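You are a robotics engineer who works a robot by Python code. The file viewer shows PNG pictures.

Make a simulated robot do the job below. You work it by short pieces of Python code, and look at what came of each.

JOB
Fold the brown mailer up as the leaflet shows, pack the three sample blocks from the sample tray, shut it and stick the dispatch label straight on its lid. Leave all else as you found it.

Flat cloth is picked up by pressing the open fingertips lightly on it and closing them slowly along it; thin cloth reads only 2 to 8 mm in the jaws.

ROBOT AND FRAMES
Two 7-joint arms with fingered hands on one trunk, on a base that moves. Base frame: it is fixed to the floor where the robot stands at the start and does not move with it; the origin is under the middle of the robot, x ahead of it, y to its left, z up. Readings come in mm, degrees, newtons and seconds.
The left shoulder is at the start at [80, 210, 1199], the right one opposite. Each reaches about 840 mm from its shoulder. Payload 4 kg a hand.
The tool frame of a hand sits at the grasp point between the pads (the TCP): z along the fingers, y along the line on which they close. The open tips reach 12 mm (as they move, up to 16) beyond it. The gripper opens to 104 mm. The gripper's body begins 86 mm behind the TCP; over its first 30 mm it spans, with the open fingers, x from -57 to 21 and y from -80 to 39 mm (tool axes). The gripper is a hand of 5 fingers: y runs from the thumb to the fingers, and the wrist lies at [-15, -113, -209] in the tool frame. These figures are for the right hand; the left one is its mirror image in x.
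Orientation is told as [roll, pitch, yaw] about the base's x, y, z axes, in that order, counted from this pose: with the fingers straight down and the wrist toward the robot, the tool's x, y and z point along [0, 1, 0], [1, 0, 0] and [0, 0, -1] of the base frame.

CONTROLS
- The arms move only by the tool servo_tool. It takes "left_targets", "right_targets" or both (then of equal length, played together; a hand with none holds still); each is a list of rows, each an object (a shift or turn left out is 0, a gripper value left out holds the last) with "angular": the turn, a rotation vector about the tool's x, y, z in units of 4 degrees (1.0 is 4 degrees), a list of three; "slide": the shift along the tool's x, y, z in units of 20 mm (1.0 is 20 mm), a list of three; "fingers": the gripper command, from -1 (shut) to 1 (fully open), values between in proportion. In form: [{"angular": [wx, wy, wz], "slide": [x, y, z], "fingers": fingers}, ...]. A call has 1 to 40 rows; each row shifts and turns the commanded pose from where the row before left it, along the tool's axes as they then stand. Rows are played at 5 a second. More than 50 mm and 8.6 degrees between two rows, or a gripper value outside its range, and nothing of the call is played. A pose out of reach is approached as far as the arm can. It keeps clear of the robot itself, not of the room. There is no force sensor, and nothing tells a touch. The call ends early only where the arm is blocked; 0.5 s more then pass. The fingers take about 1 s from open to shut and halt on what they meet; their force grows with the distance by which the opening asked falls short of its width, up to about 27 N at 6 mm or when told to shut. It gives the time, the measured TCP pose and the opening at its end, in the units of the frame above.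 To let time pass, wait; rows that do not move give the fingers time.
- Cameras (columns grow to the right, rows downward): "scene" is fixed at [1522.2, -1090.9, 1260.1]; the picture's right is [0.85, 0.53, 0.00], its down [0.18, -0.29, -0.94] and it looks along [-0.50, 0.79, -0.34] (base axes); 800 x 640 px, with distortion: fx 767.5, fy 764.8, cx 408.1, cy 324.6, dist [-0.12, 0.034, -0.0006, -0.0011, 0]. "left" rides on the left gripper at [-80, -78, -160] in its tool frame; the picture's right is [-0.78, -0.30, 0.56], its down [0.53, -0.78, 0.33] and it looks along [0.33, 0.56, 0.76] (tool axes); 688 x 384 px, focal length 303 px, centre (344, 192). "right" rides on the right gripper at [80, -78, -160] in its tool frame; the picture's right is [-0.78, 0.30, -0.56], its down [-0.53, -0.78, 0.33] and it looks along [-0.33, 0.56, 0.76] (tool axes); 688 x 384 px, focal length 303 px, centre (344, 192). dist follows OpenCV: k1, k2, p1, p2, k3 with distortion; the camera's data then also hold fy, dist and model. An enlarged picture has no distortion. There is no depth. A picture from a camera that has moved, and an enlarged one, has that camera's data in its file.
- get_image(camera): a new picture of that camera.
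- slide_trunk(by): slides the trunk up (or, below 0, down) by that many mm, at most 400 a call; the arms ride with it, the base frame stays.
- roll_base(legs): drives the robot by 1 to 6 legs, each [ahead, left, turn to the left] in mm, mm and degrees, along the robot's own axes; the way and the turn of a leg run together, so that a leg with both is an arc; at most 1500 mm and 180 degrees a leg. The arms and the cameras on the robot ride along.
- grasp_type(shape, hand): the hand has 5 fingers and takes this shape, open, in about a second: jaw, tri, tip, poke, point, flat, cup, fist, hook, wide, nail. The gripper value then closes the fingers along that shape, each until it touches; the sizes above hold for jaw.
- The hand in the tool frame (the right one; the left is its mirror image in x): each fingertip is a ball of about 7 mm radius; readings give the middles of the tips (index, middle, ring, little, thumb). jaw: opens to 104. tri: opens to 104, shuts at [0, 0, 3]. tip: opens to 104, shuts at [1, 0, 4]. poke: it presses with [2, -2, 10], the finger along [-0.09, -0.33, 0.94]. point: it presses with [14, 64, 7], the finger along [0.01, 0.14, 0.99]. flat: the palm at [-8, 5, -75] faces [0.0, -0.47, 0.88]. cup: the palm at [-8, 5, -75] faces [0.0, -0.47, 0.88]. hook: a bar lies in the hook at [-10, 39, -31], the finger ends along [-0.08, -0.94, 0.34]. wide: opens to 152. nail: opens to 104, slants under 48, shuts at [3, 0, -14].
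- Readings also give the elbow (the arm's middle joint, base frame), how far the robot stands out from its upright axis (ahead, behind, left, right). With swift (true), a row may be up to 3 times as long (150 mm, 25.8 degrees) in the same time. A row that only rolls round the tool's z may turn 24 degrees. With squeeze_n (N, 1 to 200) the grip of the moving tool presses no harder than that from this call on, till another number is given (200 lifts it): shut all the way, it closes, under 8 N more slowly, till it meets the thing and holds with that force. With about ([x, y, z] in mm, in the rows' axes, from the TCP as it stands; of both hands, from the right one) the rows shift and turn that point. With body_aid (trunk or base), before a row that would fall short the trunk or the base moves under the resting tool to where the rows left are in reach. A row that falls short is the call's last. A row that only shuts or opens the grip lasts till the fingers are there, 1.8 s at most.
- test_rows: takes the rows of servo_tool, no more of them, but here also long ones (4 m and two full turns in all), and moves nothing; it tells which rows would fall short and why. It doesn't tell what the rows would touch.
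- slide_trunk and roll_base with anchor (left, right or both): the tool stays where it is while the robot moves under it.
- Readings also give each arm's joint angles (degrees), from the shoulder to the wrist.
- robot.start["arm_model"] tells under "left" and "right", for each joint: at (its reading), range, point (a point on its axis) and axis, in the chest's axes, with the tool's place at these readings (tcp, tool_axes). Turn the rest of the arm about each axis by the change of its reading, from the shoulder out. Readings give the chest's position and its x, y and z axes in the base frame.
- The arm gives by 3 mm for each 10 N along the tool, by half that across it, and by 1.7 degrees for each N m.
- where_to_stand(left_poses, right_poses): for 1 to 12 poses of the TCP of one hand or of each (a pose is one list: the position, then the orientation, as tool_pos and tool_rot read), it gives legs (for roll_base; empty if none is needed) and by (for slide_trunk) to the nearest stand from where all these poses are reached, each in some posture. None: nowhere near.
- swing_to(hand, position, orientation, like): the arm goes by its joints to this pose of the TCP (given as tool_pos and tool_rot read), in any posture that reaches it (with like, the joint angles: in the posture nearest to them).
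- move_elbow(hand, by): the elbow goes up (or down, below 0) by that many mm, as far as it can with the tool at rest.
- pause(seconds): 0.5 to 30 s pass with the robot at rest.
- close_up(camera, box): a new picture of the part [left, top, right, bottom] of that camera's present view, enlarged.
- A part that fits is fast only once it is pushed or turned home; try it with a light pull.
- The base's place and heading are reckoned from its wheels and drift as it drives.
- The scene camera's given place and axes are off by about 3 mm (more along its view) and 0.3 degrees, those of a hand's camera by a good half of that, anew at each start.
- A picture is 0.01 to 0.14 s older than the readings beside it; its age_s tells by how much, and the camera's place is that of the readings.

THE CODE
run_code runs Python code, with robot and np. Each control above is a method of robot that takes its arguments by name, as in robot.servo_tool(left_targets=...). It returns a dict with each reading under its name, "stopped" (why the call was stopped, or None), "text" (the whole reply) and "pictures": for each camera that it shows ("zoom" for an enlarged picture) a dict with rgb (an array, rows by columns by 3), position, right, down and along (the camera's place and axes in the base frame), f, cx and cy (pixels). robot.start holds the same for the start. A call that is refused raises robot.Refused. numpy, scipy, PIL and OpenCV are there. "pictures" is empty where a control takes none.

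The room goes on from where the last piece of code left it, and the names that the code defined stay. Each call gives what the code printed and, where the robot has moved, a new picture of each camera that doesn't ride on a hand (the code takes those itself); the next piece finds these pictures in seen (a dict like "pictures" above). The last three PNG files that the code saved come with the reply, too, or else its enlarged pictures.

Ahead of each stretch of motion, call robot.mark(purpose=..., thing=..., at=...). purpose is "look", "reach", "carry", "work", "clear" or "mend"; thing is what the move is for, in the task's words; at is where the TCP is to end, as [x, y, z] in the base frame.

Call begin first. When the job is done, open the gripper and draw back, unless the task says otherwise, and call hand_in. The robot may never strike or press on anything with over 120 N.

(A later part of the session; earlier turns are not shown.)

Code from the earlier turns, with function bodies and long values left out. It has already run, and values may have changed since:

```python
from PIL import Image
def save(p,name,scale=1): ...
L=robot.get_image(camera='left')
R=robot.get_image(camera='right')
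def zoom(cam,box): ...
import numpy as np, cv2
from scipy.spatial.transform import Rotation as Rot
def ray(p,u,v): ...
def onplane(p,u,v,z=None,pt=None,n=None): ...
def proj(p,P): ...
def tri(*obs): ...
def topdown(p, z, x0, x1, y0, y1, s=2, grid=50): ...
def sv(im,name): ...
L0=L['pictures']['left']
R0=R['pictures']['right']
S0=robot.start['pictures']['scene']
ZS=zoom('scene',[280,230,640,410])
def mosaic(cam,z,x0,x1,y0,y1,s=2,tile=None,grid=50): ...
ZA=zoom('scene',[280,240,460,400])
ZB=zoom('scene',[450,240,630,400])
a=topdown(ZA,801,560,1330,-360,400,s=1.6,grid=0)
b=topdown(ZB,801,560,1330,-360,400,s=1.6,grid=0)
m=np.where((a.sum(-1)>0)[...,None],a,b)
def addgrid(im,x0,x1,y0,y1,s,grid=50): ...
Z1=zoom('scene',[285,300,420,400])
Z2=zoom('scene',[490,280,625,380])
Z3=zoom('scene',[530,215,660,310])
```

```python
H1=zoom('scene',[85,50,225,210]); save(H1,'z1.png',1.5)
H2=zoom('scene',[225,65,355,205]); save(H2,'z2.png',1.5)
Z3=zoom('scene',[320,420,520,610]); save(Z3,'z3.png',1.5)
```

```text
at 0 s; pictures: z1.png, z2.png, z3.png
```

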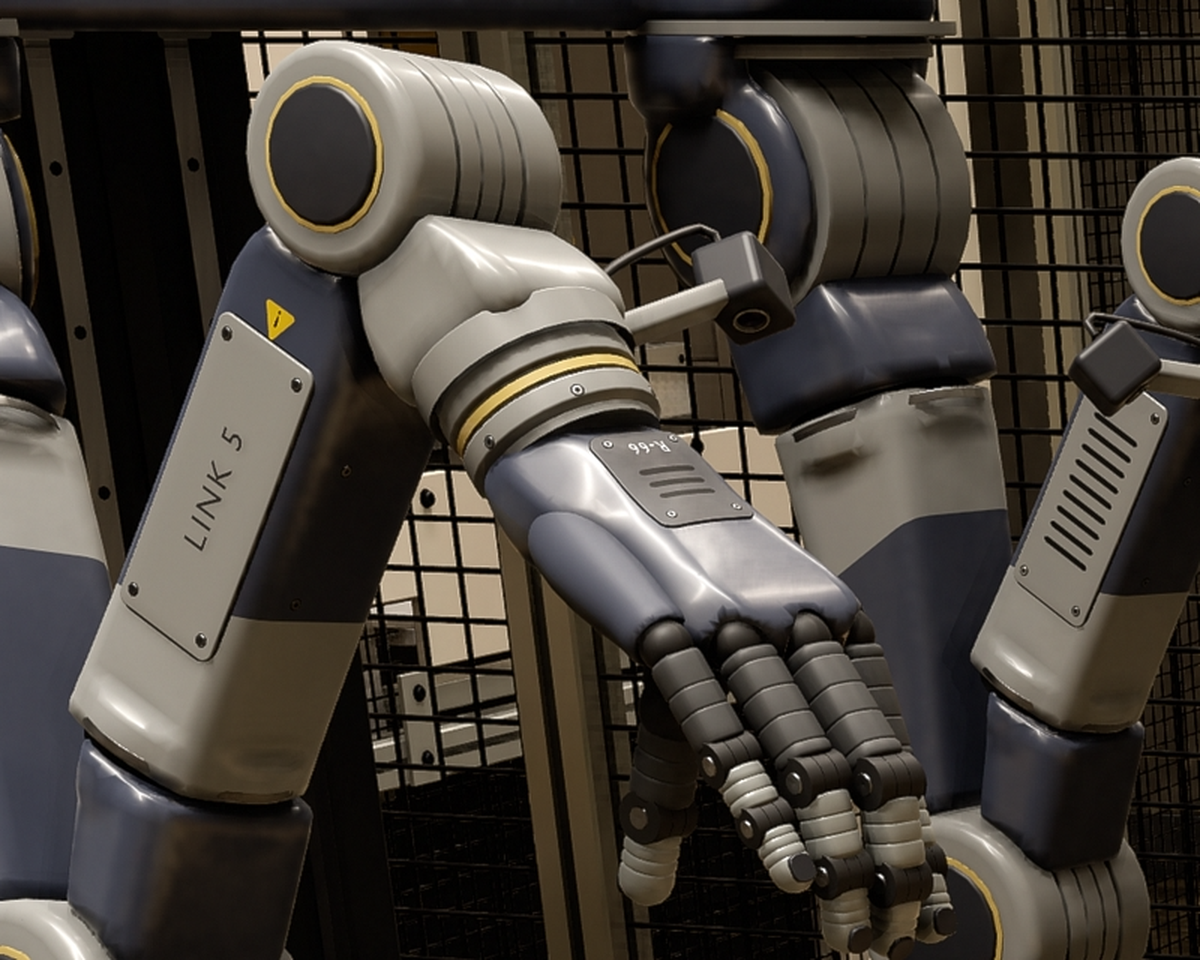

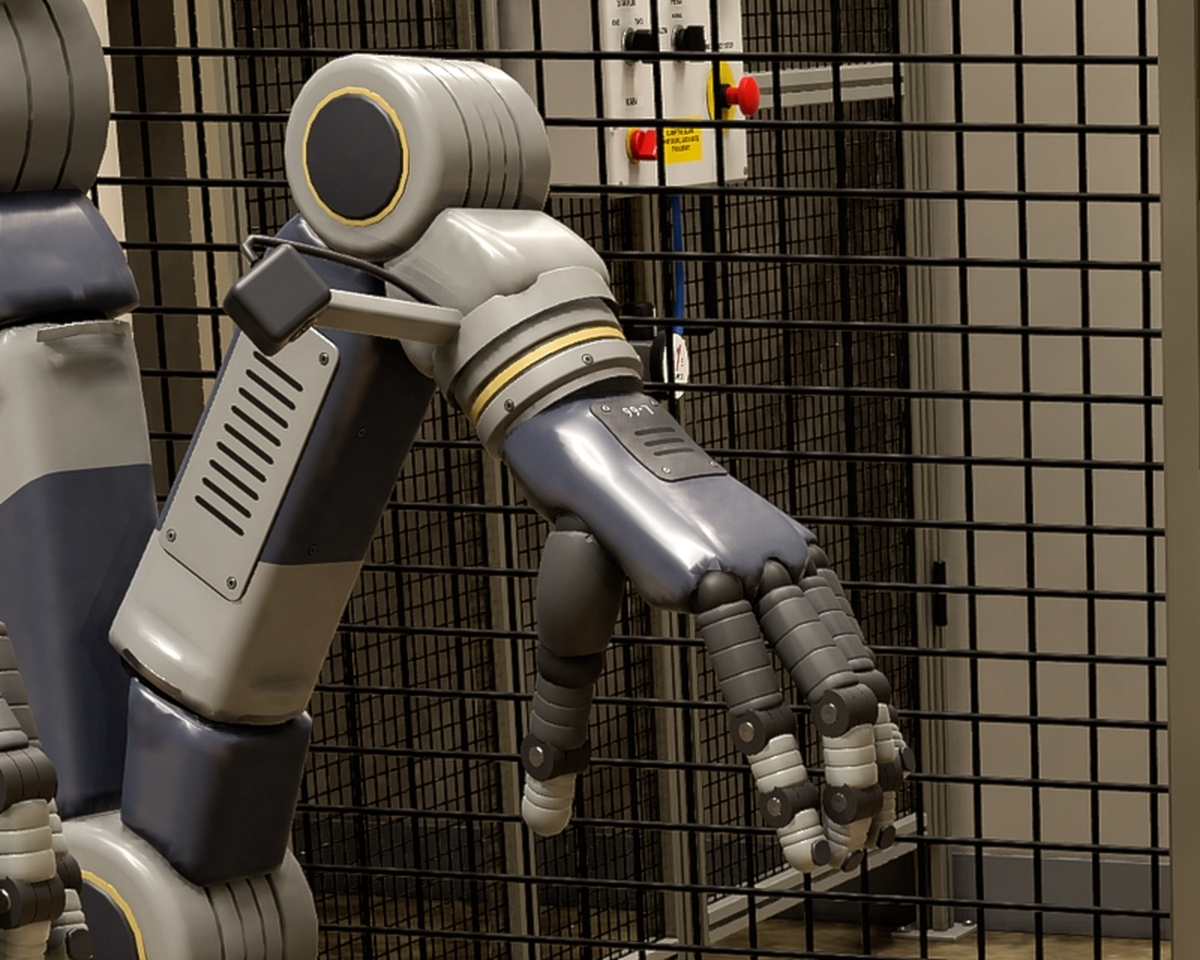

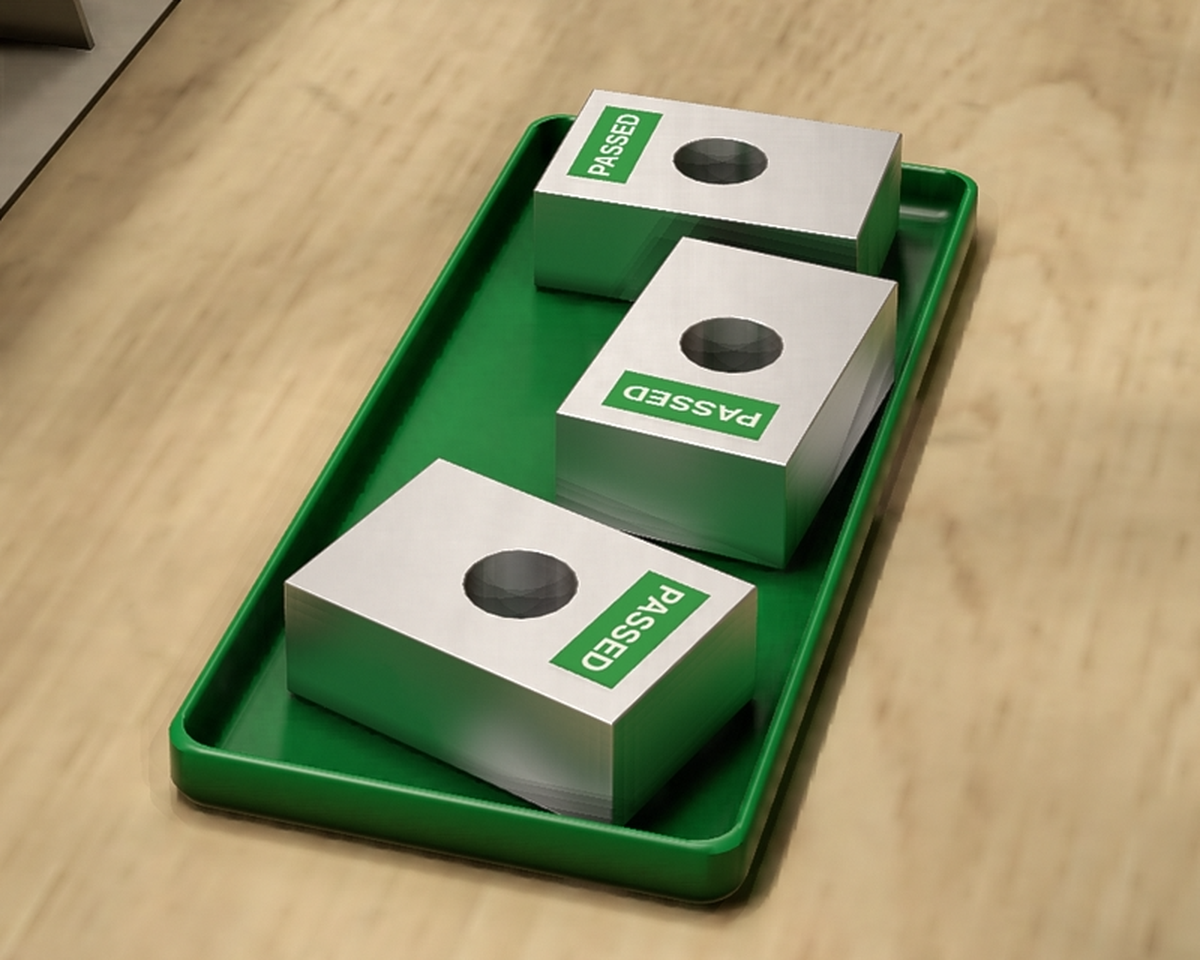

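```python
class Frame:
    def __init__(s,o,deg):
        s.o=np.array(o,float); s.deg=deg; s.R=Rot.from_euler('z',deg,degrees=True).as_matrix()
    def w(s,p): return np.array(p,float)@s.R.T+s.o
    def l(s,P): return (np.array(P,float)-s.o)@s.R
def rect(ps,F,z,u0,u1,v0,v1,s=3,grid=20):
    us=np.arange(u1,u0,-1/s); vs=np.arange(v1,v0,-1/s)
    U,V=np.meshgrid(us,vs,indexing='ij')
    P=F.w(np.stack([U.ravel(),V.ravel(),np.full(U.size,z)],-1))
    out=None
    if isinstance(ps,dict): ps=[ps]
    for p in ps:
        uv=proj(p,P).reshape(*U.shape,2).astype(np.float32)
        im=cv2.remap(np.ascontiguousarray(p['rgb']),uv[...,0],uv[...,1],cv2.INTER_CUBIC,borderMode=cv2.BORDER_REPLICATE)
        h,w=p['rgb'].shape[:2]
        ok=(uv[...,0]>=0)&(uv[...,0]<=w-1)&(uv[...,1]>=0)&(uv[...,1]<=h-1)
        if out is None: out=np.zeros_like(im); done=np.zeros(U.shape,bool)
        m=ok&~done; out[m]=im[m]; done|=m
    out=np.ascontiguousarray(out)
    if grid:
        for x in np.arange(np.ceil(u0/grid)*grid,u1,grid):
            r=int(round((u1-x)*s)); cv2.putText(out,str(int(x)),(2,r+4),0,0.38,(0,0,255),1)
            for y in np.arange(np.ceil(v0/grid)*grid,v1,grid):
                c=int(round((v1-y)*s)); cv2.drawMarker(out,(c,r),(0,0,255),cv2.MARKER_CROSS,3,1)
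        for y in np.arange(np.ceil(v0/grid)*grid,v1,grid):
            c=int(round((v1-y)*s)); cv2.putText(out,str(int(y)),(c-12,14),0,0.38,(0,0,255),1)
    return out
B=Frame([809.5,25,798],16.3)
tiles=[zoom('scene',b) for b in ([285,300,420,400],[290,240,425,340],[400,240,535,340],[400,290,535,390],[490,280,625,380],[490,240,625,340])]
sv(rect(tiles,B,3,-220,400,-340,20,s=2.4),'t1.png')
sv(rect(tiles,B,3,-220,400,-20,340,s=2.4),'t2.png')
```

```text
at 0 s; pictures: t1.png, t2.png
```

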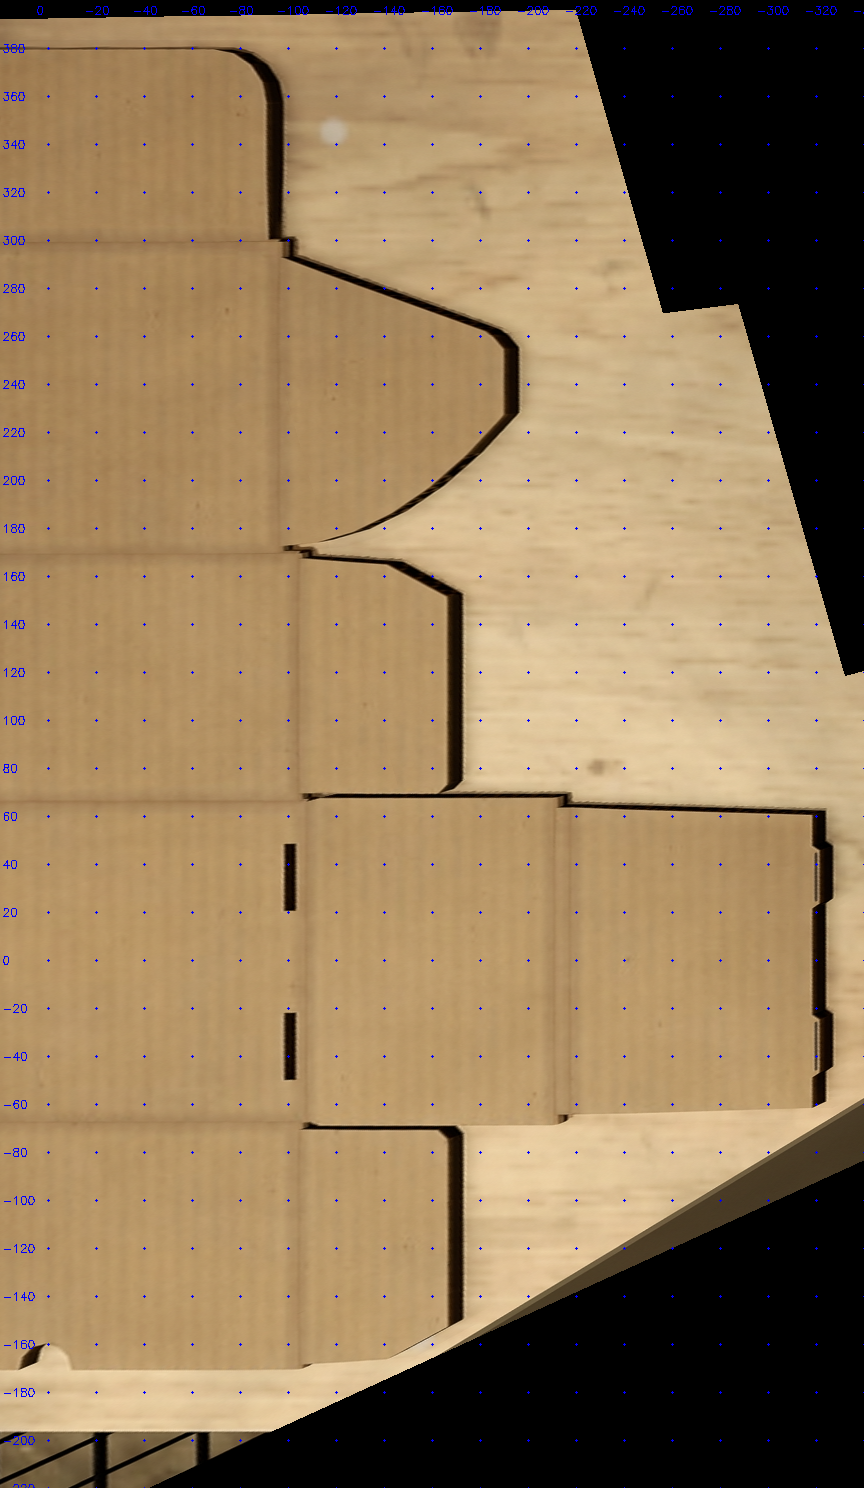

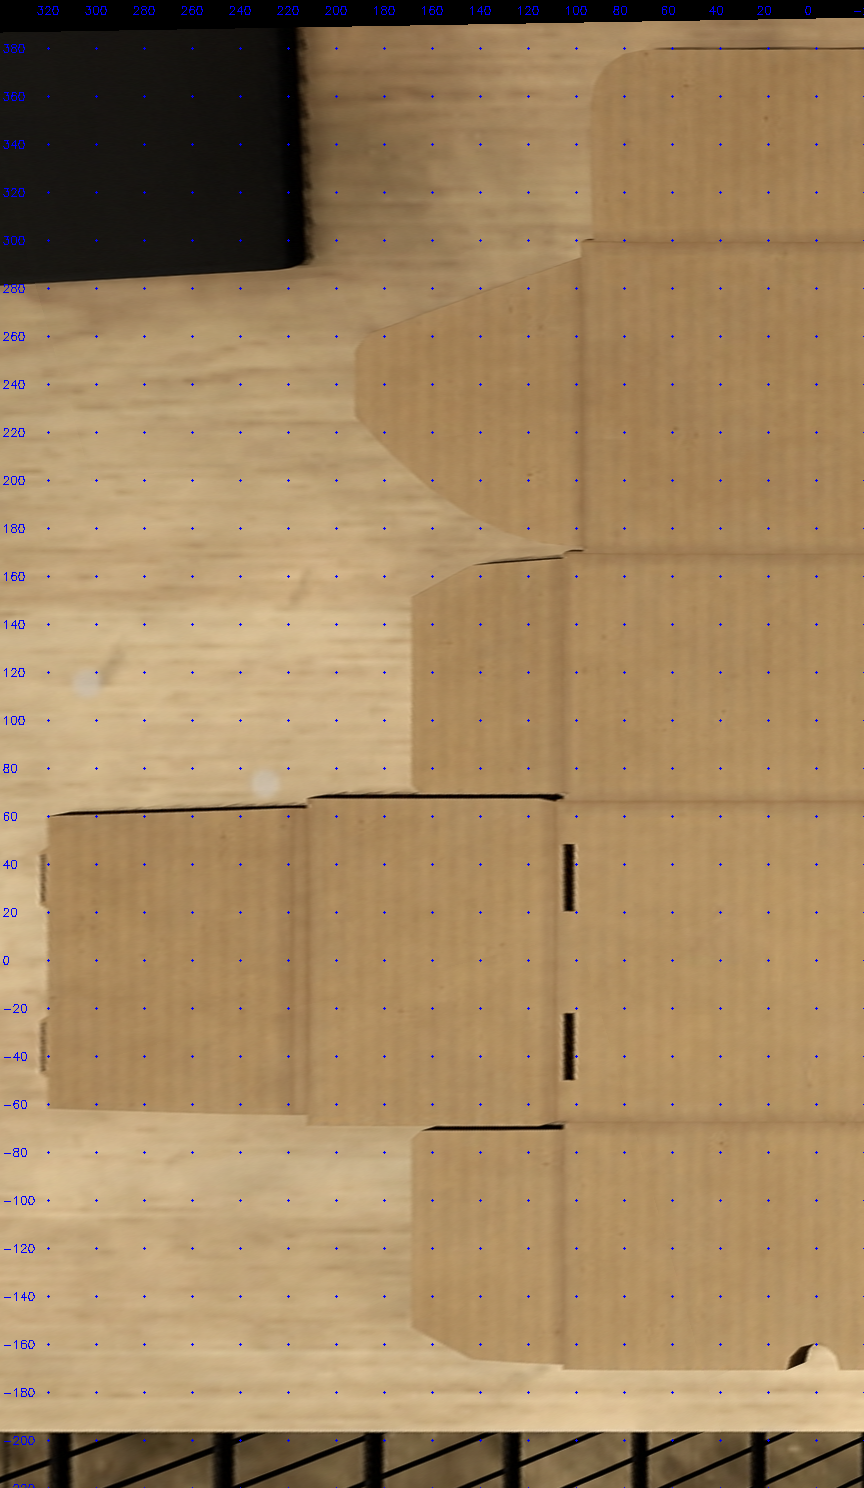

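```python
B=Frame(B.w([-0.5,0.7,0]),16.3)
X,e=tri((R0,1074/2,76/2),(S0,311,212)); print('leaf TL',X,B.l(X),e)
X,e=tri((R0,1280/2,287/2),(S0,100,317)); print('leaf TR',X,B.l(X),e)
for uv in [(12,555),(184,599),(346,403)]: print('stand base',B.l(onplane(S0,*uv,z=800)))
# label
ZL=zoom('scene',[530,215,660,310])
LL=zoom('left',[200,5,290,85]); save(LL,'z1.png',2)
print(LL['f'],LL['cx'],LL['cy'])
AM=robot.start['arm_model']
R0t=np.array([[0,1,0],[1,0,0],[0,0,-1.]]).T
def rot2R(r): return Rot.from_euler('xyz',r,degrees=True).as_matrix()@R0t
def R2rot(Rm): return Rot.from_matrix(Rm@R0t.T).as_euler('xyz',degrees=True)
def fk(h,q,pts=False):
    m=AM[h]; Rm=np.eye(3); t=np.zeros(3); P=[];A=[]
    for i in range(7):
        a=np.array(m['axis'][i]);a=a/np.linalg.norm(a); p=np.array(m['point'][i])
        P.append(Rm@p+t); A.append(Rm@a)
        Ri=Rot.from_rotvec(a*np.radians(q[i]-m['at'][i])).as_matrix()
        t=Rm@(p-Ri@p)+t; Rm=Rm@Ri
    tcp=Rm@np.array(m['tcp'])+t; Rt=Rm@np.array(m['tool_axes']).T
    return (tcp,Rt,np.array(P),np.array(A)) if pts else (tcp,Rt)
for h in ('left','right'):
    tcp,Rt,P,A=fk(h,AM[h]['at'],True); print(h,(P-tcp)@Rt, np.linalg.norm(P[3]-P[1]),np.linalg.norm(P[5]-P[3]))
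```

```text
leaf TL [ 909.3 -350.4 1063. ] [  -9.1 -389.   265. ] [0.0, 0.0]
leaf TR [1022.7 -750.4 1063.3] [ -12.5 -804.7  265.3] [0.3, 0.3]
stand base [-166.  -802.9    2. ]
stand base [  29.8 -805.4    2. ]
stand base [  29.3 -386.6    2. ]
1455.3 819.2 897.6
left [[ -13.5 -319.5 -298.6]
 [ -13.5 -319.5 -228.6]
 [ -12.3 -290.3 -143.4]
 [ -12.3 -240.9   61.7]
 [  -5.  -211.9  -31.7]
 [  15.  -113.4 -209.3]
 [  15.   -71.3 -153.3]] 300.7284489369105 300.71715947048983
right [[ -27.8 -392.2 -257.2]
 [ -27.8 -392.2 -187.2]
 [ -41.4 -338.6 -116.1]
 [ -75.7 -229.8   61.3]
 [ -55.4 -204.7  -31.3]
 [ -15.1 -113.4 -209.2]
 [ -15.   -71.3 -153.3]] 300.7043065870524 300.6649630402585
at 0 s; pictures: z1.png
```

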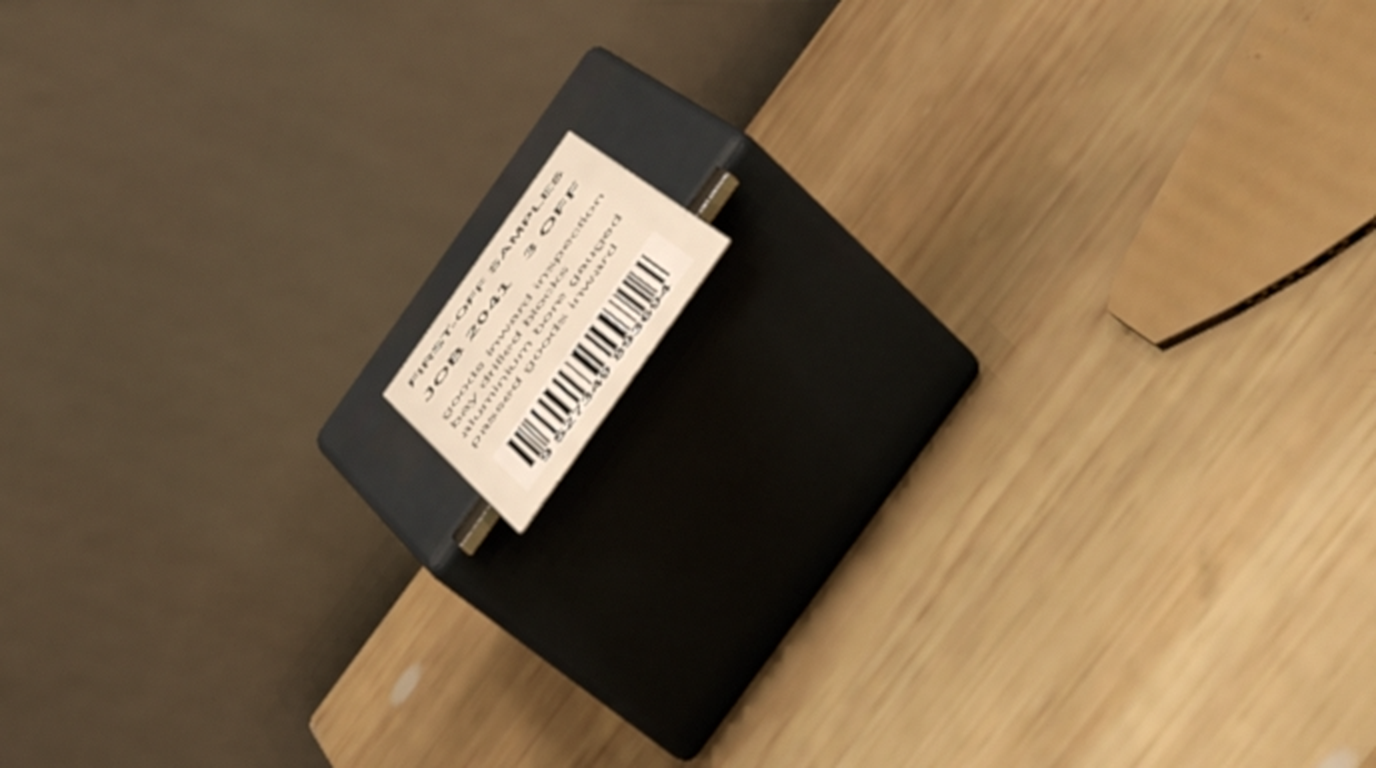

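```python
for a,b in [((570,131),(812,417)),((731,239),(279,387)),((522,533),(297,304)),((384,395),(808,333))]:
    X,e=tri((LL,a[0]/2,a[1]/2),(ZL,b[0]/1.5,b[1]/1.5)); print('label',B.l(X),e)
for a,b in [((978,370),(402,743)),((745,133),(425,428)),((597,46),(943,460))]:
    X,e=tri((LL,a[0]/2,a[1]/2),(ZL,b[0]/1.5,b[1]/1.5)); print('disp',B.l(X),e)
CAM={'right':dict(pos=np.array([80,-78,-160.]),right=np.array([-0.78,0.30,-0.56]),down=np.array([-0.53,-0.78,0.33]),along=np.array([-0.33,0.56,0.76])),
     'left':dict(pos=np.array([-80,-78,-160.]),right=np.array([-0.78,-0.30,0.56]),down=np.array([0.53,-0.78,0.33]),along=np.array([0.33,0.56,0.76]))}
def campred(h,p,Rm):
    c=CAM[h]; return dict(position=p+Rm@c['pos'],right=Rm@c['right'],down=Rm@c['down'],along=Rm@c['along'],f=303.2,cx=344,cy=192)
leaf=B.w([[-9,-389,265],[-12,-805,265],[-166,-803,2],[-166,-388,2]])
for pos,rot in [([475,-182,1010],[0,0,0]),([475,-182,1010],[0,0,-30]),([475,-230,1010],[0,0,-35]),([475,-240,1010],[0,0,-45]),([500,-260,1010],[0,-10,-45])]:
    print(pos,rot,proj(campred('right',np.array(pos,float),rot2R(rot)),leaf).round().tolist())
```

```text
label [369.7 240.6  75.8] [0.3, 0.3]
label [255.7 235.6  75.5] [0.4, 0.4]
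label [252.5 312.5  75.5] [0.7, 0.7]
label [367.  317.3  75.7] [0.4, 0.4]
disp [289.3 217.8   1.4] [0.3, 0.3]
disp [289.  215.9  73.7] [0.4, 0.4]
disp [397.5 220.8  73.3] [0.5, 0.5]
[475, -182, 1010] [0, 0, 0] [[538.0, 35.0], [641.0, 141.0], [529.0, 237.0], [411.0, 189.0]]
[475, -182, 1010] [0, 0, -30] [[429.0, -107.0], [542.0, -23.0], [465.0, 107.0], [353.0, 112.0]]
[475, -230, 1010] [0, 0, -35] [[376.0, -160.0], [513.0, -61.0], [441.0, 84.0], [317.0, 96.0]]
[475, -240, 1010] [0, 0, -45] [[305.0, -229.0], [468.0, -122.0], [409.0, 47.0], [282.0, 78.0]]
[500, -260, 1010] [0, -10, -45] [[271.0, -145.0], [416.0, -51.0], [375.0, 92.0], [254.0, 122.0]]
at 0 s; pictures: none, as the robot has not moved
```

```python
from scipy.spatial.transform import Slerp
last=robot.start
def meas(h,r=None):
    r=r or last
    return np.array(r[h+'_tool_pos'],float), rot2R(r[h+'_tool_rot'])
cmd={h:meas(h) for h in ('left','right')}
def upd(r,sync=False):
    global last
    last=r
    if sync:
        for h in cmd: cmd[h]=meas(h)
    return r
def mkrows(start,poses):
    p,Rm=start; rows=[]
    for q in poses:
        p2,R2=q[0],q[1]
        row={'slide':[float(x) for x in (Rm.T@(p2-p))/20],'angular':[float(x) for x in np.degrees(Rot.from_matrix(Rm.T@R2).as_rotvec())/4]}
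        if len(q)>2 and q[2] is not None: row['fingers']=float(q[2])
        rows.append(row); p,Rm=p2,R2
    return rows
def ang(R1,R2): return np.degrees(np.linalg.norm(Rot.from_matrix(R1.T@R2).as_rotvec()))
def rint(R1,R2,t): return R1@Rot.from_rotvec(Rot.from_matrix(R1.T@R2).as_rotvec()*t).as_matrix()
def seg(a,b,v=35,w=7.5,n=None,g=None):
    n=n or max(1,int(np.ceil(max(np.linalg.norm(b[0]-a[0])/v,ang(a[1],b[1])/w)-1e-6)))
    return [(a[0]+(b[0]-a[0])*k/n,rint(a[1],b[1],k/n),g) for k in range(1,n+1)]
def status(F=None):
    F=F or B
    for h in ('left','right'):
        p,Rm=meas(h)
        print(h,'tcp',F.l(p),'err',F.R.T@(p-cmd[h][0]),'aerr %.1f'%ang(Rm,cmd[h][1]),'w',last[h+'_grip_width'],last[h+'_shape'],'q',np.array(last[h+'_joint angles']).round(),'elb',F.l(last[h+'_elbow']).round())
def play(left=None,right=None,quiet=False,**kw):
    n=max(len(left or []),len(right or []))
    P={}
    for h,x in (('left',left),('right',right)):
        if x: P[h]=list(x)+[(x[-1][0],x[-1][1],None)]*(n-len(x))
    k=0
    while k<n:
        a={h+'_targets':mkrows(cmd[h],P[h][k:k+40]) for h in P}
        r=upd(robot.servo_tool(**a,**kw))
        for h in P: cmd[h]=tuple(P[h][min(k+40,n)-1][:2])
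        if r['stopped']:
            print('STOPPED',r['stopped']); print(r['text'][:600])
            for h in P: cmd[h]=meas(h)
            break
        k+=40
    if not quiet: status()
    return r
robot.mark(purpose='look',thing='leaflet',at=[475,-182,1010])
r=play(right=seg(cmd['right'],(cmd['right'][0],rot2R([0,0,-26]))))
print(r['text'])
R1=robot.get_image(camera='right')['pictures']['right']; save(R1,'r.png',2)
```

```text
left tcp [-335.4  304.   172.2] err [-0.3 -0.2 -0.1] aerr 0.0 w 103.7 jaw q [   2.   19.    6.  132.    4. -114.   -6.] elb [-572.  358.  112.]
right tcp [-380.1 -103.8  213. ] err [-1.6  1.7  0.5] aerr 0.2 w 103.8 jaw q [  38.   65.  -66.  115.   32. -116.   73.] elb [-621. -251.  268.]
time: 1.9
left_tool_pos: [401.6, 223.2, 970.2]
left_tool_rot: [0.0, 0.1, 0.0]
left_grip_width: 103.7
left_shape: jaw
left_fingertips: [[-6.4, 57.9, 2.3], [11.2, 58.9, 4.1], [28.6, 60.0, -0.2], [42.4, 56.9, -19.4], [0.2, -59.3, 1.8]]
left_joint angles: [2.4, 19.0, 6.0, 131.7, 3.6, -113.9, -6.1]
left_elbow: [159.1, 208.4, 910.3]
right_tool_pos: [473.1, -180.8, 1011.0]
right_tool_rot: [0.1, 0.0, -25.8]
right_grip_width: 103.8
right_shape: jaw
right_fingertips: [[6.5, 57.8, 3.3], [-10.9, 59.1, 4.1], [-28.1, 58.8, -0.1], [-42.8, 57.4, -18.9], [-0.6, -59.2, 2.4]]
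right_joint angles: [37.8, 64.9, -66.3, 114.7, 32.3, -115.6, 72.6]
right_elbow: [283.1, -389.2, 1066.3]
right joints allow a turn about the tool's z of: [100.0, -240.0]
trunk travel left (down, up): [-574.0, 266.0]
robot x, y, heading: [-0.6, 2.7, 0.0]
stands out: [541.0, 270.0, 286.0, 463.0]
chest position: [2.3, 0.4, 1200.1]
chest axes: [[1.0, 0.0, -0.0022], [0.0, 1.0, 0.0002], [0.0022, -0.0002, 1.0]]
at 2 s; pictures: scene, r.png
```

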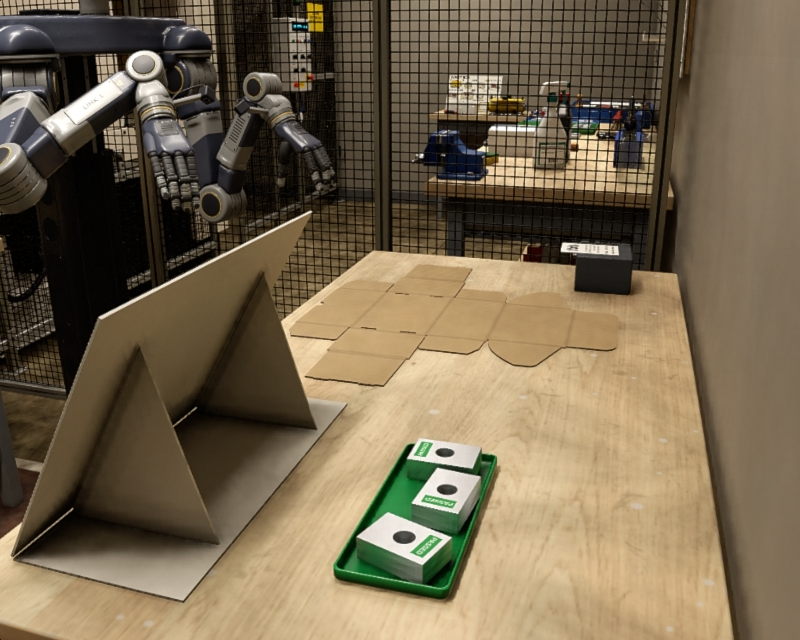

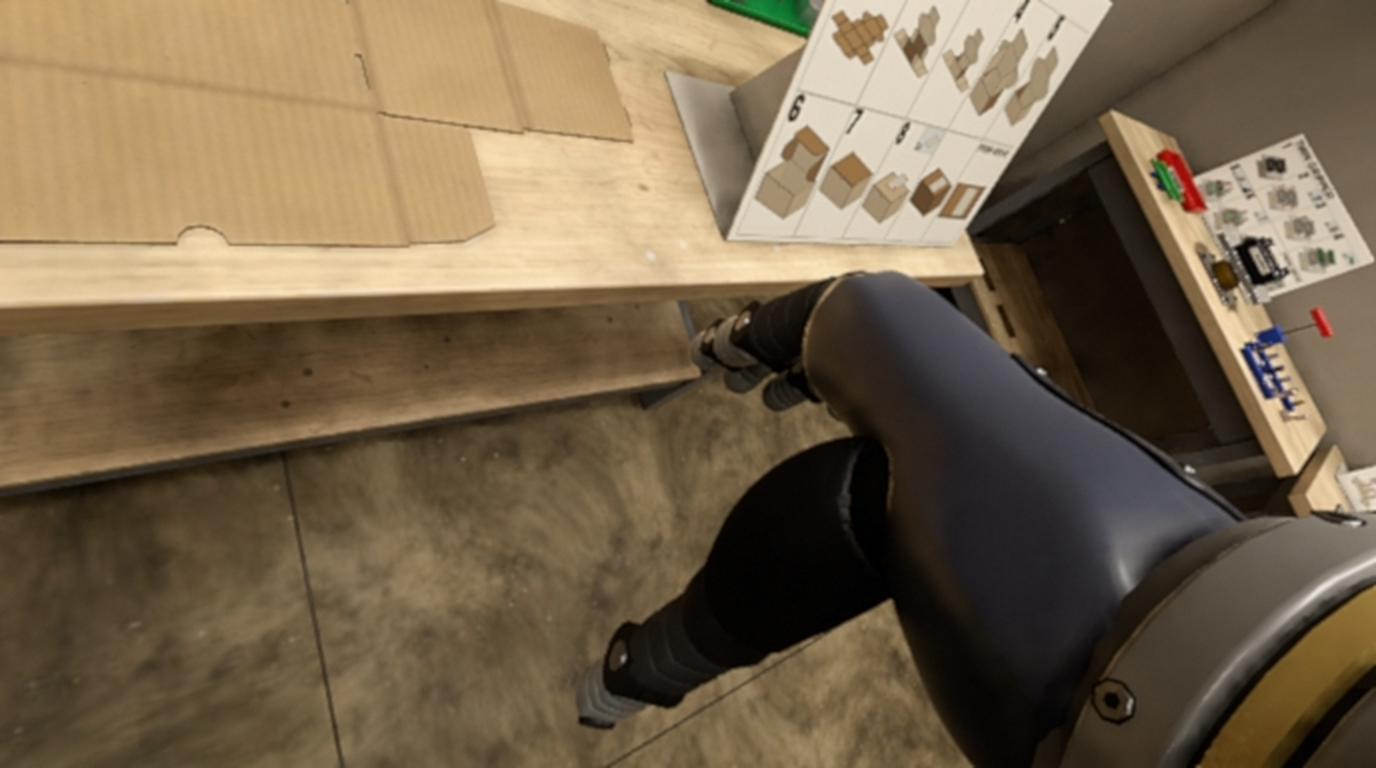

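```python
lt=[zoom('right',b) for b in ([365,50,480,125],[430,55,545,130],[390,0,505,64],[450,0,565,70])]
def rectplane(ps,o,ex,ey,w,h,s=3):
    xs=np.arange(0,w,1/s); ys=np.arange(0,h,1/s); Xg,Yg=np.meshgrid(xs,ys)
    P=o+Xg.reshape(-1,1)*ex+Yg.reshape(-1,1)*ey; out=None
    for p in ps:
        uv=proj(p,P).reshape(*Xg.shape,2).astype(np.float32)
        im=cv2.remap(np.ascontiguousarray(p['rgb']),uv[...,0],uv[...,1],cv2.INTER_CUBIC,borderMode=cv2.BORDER_REPLICATE)
        hh,ww=p['rgb'].shape[:2]; ok=(uv[...,0]>=0)&(uv[...,0]<=ww-1)&(uv[...,1]>=0)&(uv[...,1]<=hh-1)
        if out is None: out=np.zeros_like(im); done=np.zeros(Xg.shape,bool)
        m=ok&~done; out[m]=im[m]; done|=m
    return out
ex=leaf[1]-leaf[0]; ex/=np.linalg.norm(ex); ey=leaf[3]-leaf[0]; ey/=np.linalg.norm(ey)
sv(rectplane(lt,leaf[0],ex,ey,420,310,3.6),'t1.png')
save(lt[0],'z1.png',2); save(lt[1],'z2.png',2)
```

```text
at 2 s; pictures: t1.png, z1.png, z2.png
```

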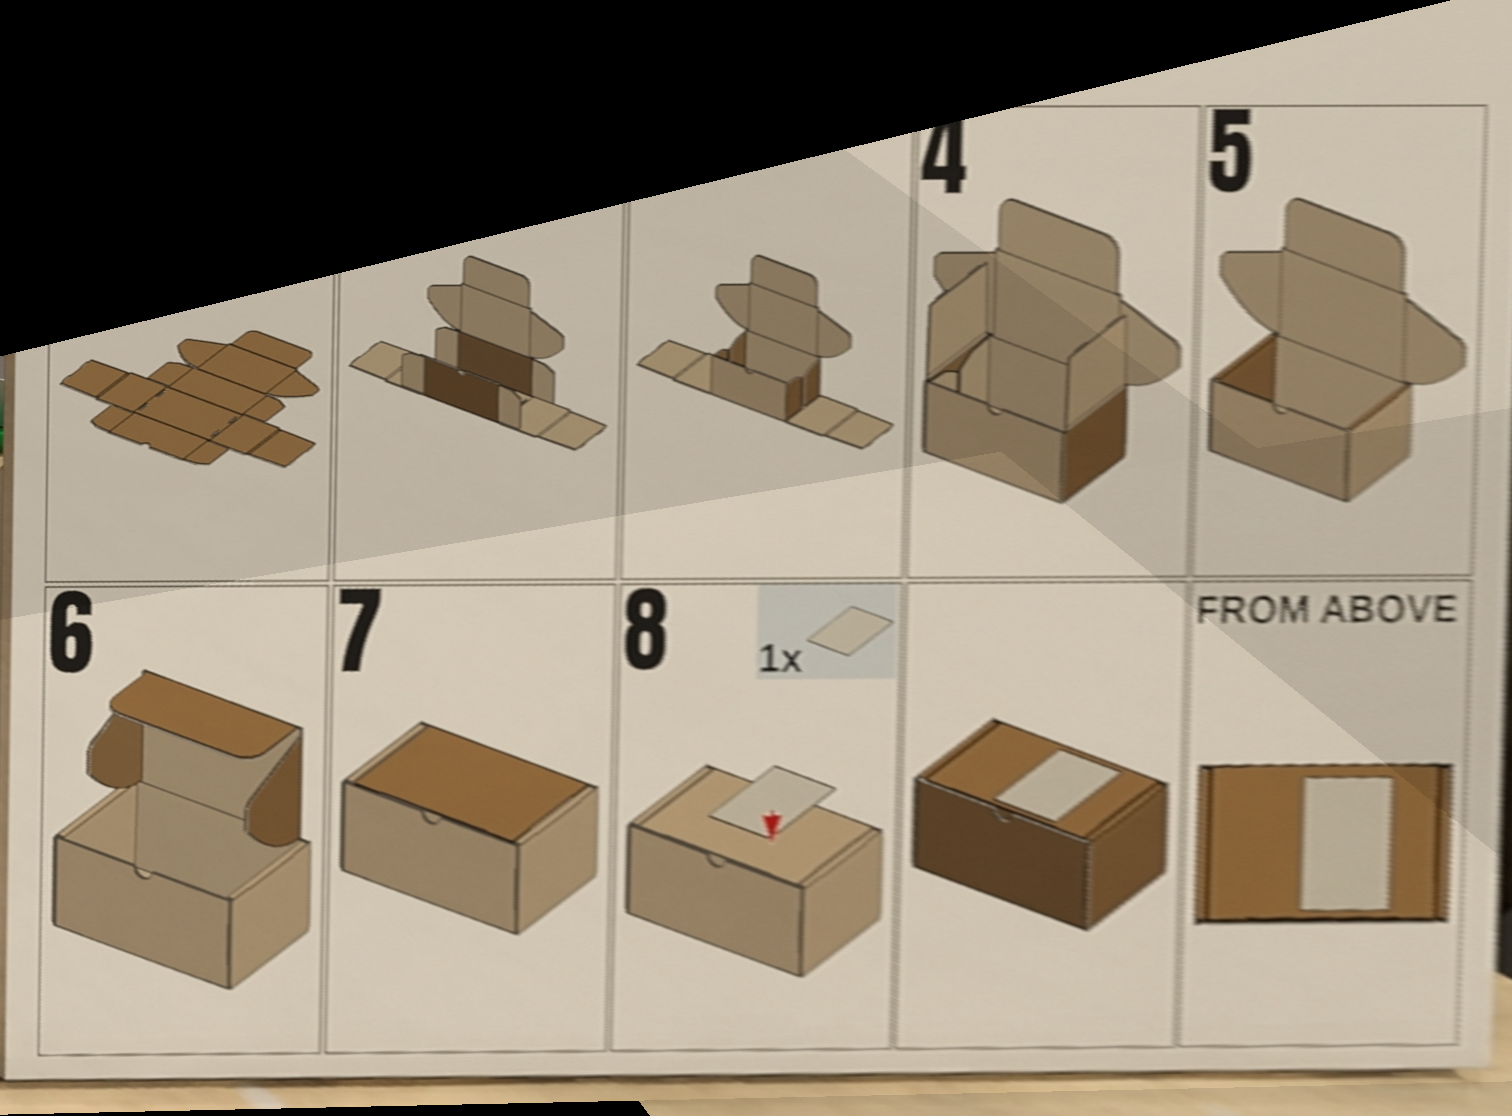

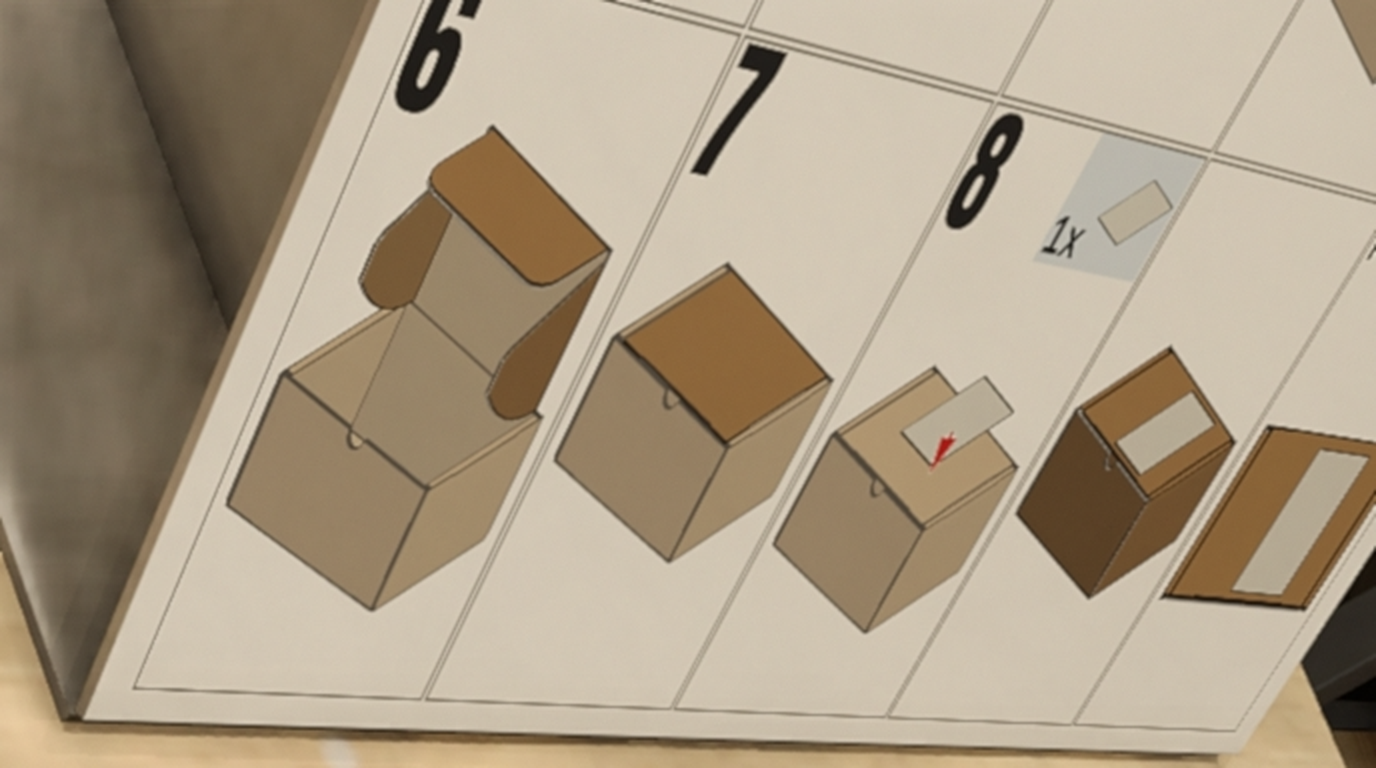

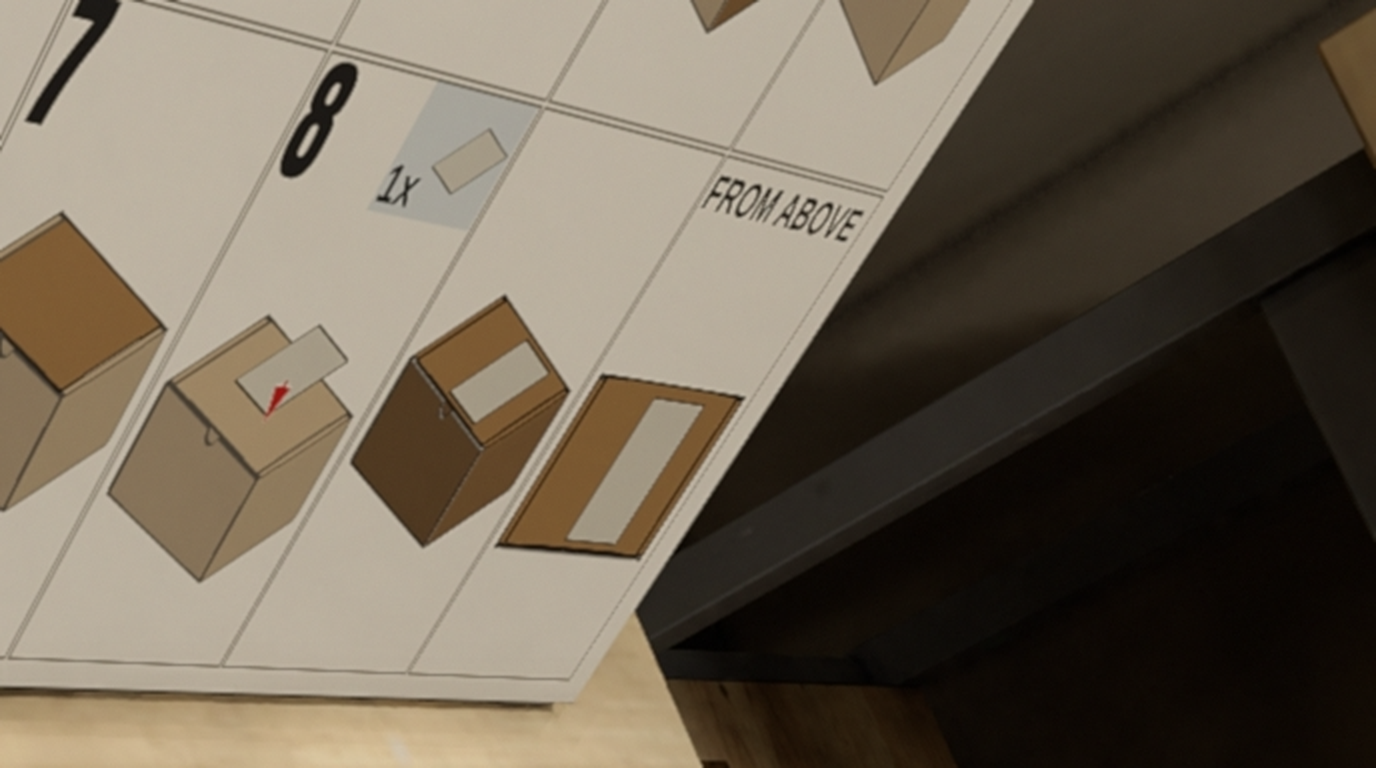

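```python
for z in (200,250,300,350):
    print(z,onplane(L0,1210/2,705/2,z=z),onplane(L0,1376/2,648/2,z=z),onplane(R0,0,727/2,z=z))
# shelf front edge: left corner in L0, line in R0
for z in (150,200,250,300):
    print('shelf',z,B.l(onplane(L0,905/2,510/2,z=z)),B.l(onplane(R0,0,345/2,z=z)),B.l(onplane(R1,698/2,372/2,z=z)),B.l(onplane(R0,740/2,512/2,z=z)))
print(B.l(tri((L0,905/2,510/2),(R0,0,345/2))[0]))
print('table edge',B.l(onplane(R1,0,307/2,z=798)),B.l(onplane(R1,820/2,279/2,z=798)),B.l(onplane(L0,645/2,505/2,z=798)),B.l(onplane(L0,412/2,160/2,z=798)))
pL,RL=meas('left',robot.start)
def handpt(p,u,v,x,pose):
    P=onplane(p,u,v,pt=pose[0]+pose[1][:,0]*x,n=pose[1][:,0]); return pose[1].T@(P-pose[0])
for n,(u,v),x in [('iMCP',(720,590),-12),('iPIP',(757,728),-10),('iDIP',(787,803),-8),('itip',(808,850),-6.4),('tbase',(572,530),-5),('tMCP',(570,660),-3),('tIP',(555,757),-1),('ttip',(547,812),0),('mMCP',(775,578),10),('mPIP',(850,710),11)]:
    print(n,handpt(H2,u/1.5,v/1.5,x,(pL,RL)))
# right camera vs. scene on the blank
sv(rect([R1],B,3,-220,100,-400,60,s=2.4),'t1.png')
```

```text
200 [251.  109.4 200. ] [251.7 -46.8 200. ] [261.6  50.8 200. ]
250 [254.9 111.2 250. ] [255.6 -36.6 250. ] [268.6  43.1 250. ]
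300 [258.9 113.  300. ] [259.5 -26.4 300. ] [275.6  35.3 300. ]
350 [262.8 114.8 350. ] [263.4 -16.2 350. ] [282.6  27.6 350. ]
shelf 150 [-124.9  324.4 -648. ] [-116.5  354.7 -648. ] [-106.2 -864.3 -648. ] [ -97.9 -797.6 -648. ]
shelf 200 [-140.6  320.5 -598. ] [-131.9  337.1 -598. ] [-119.8 -821.7 -598. ] [-114.2 -758.8 -598. ]
shelf 250 [-156.3  316.6 -548. ] [-147.2  319.4 -548. ] [-133.4 -779.1 -548. ] [-130.5 -719.9 -548. ]
shelf 300 [-171.9  312.8 -498. ] [-162.6  301.8 -498. ] [-147.1 -736.4 -498. ] [-146.7 -681.1 -498. ]
[-154.1  316.3 -540.5]
table edge [-204.3   74.4    0. ] [-201.1 -513.8    0. ] [-203.4  398.8    0. ] [492.  415.9   0. ]
iMCP [-12.   38.1 -79.3]
iPIP [-10.   49.5 -35.5]
iDIP [ -8.   59.2 -11.7]
itip [-6.4 66.   3.3]
tbase [ -5.  -29.9 -93.4]
tMCP [ -3.  -35.6 -50.2]
tIP [ -1.  -46.4 -16.7]
ttip [  0.  -52.2   2.6]
mMCP [ 10.   43.3 -81.2]
mPIP [ 11.   71.8 -40.5]
at 2 s; pictures: t1.png
```

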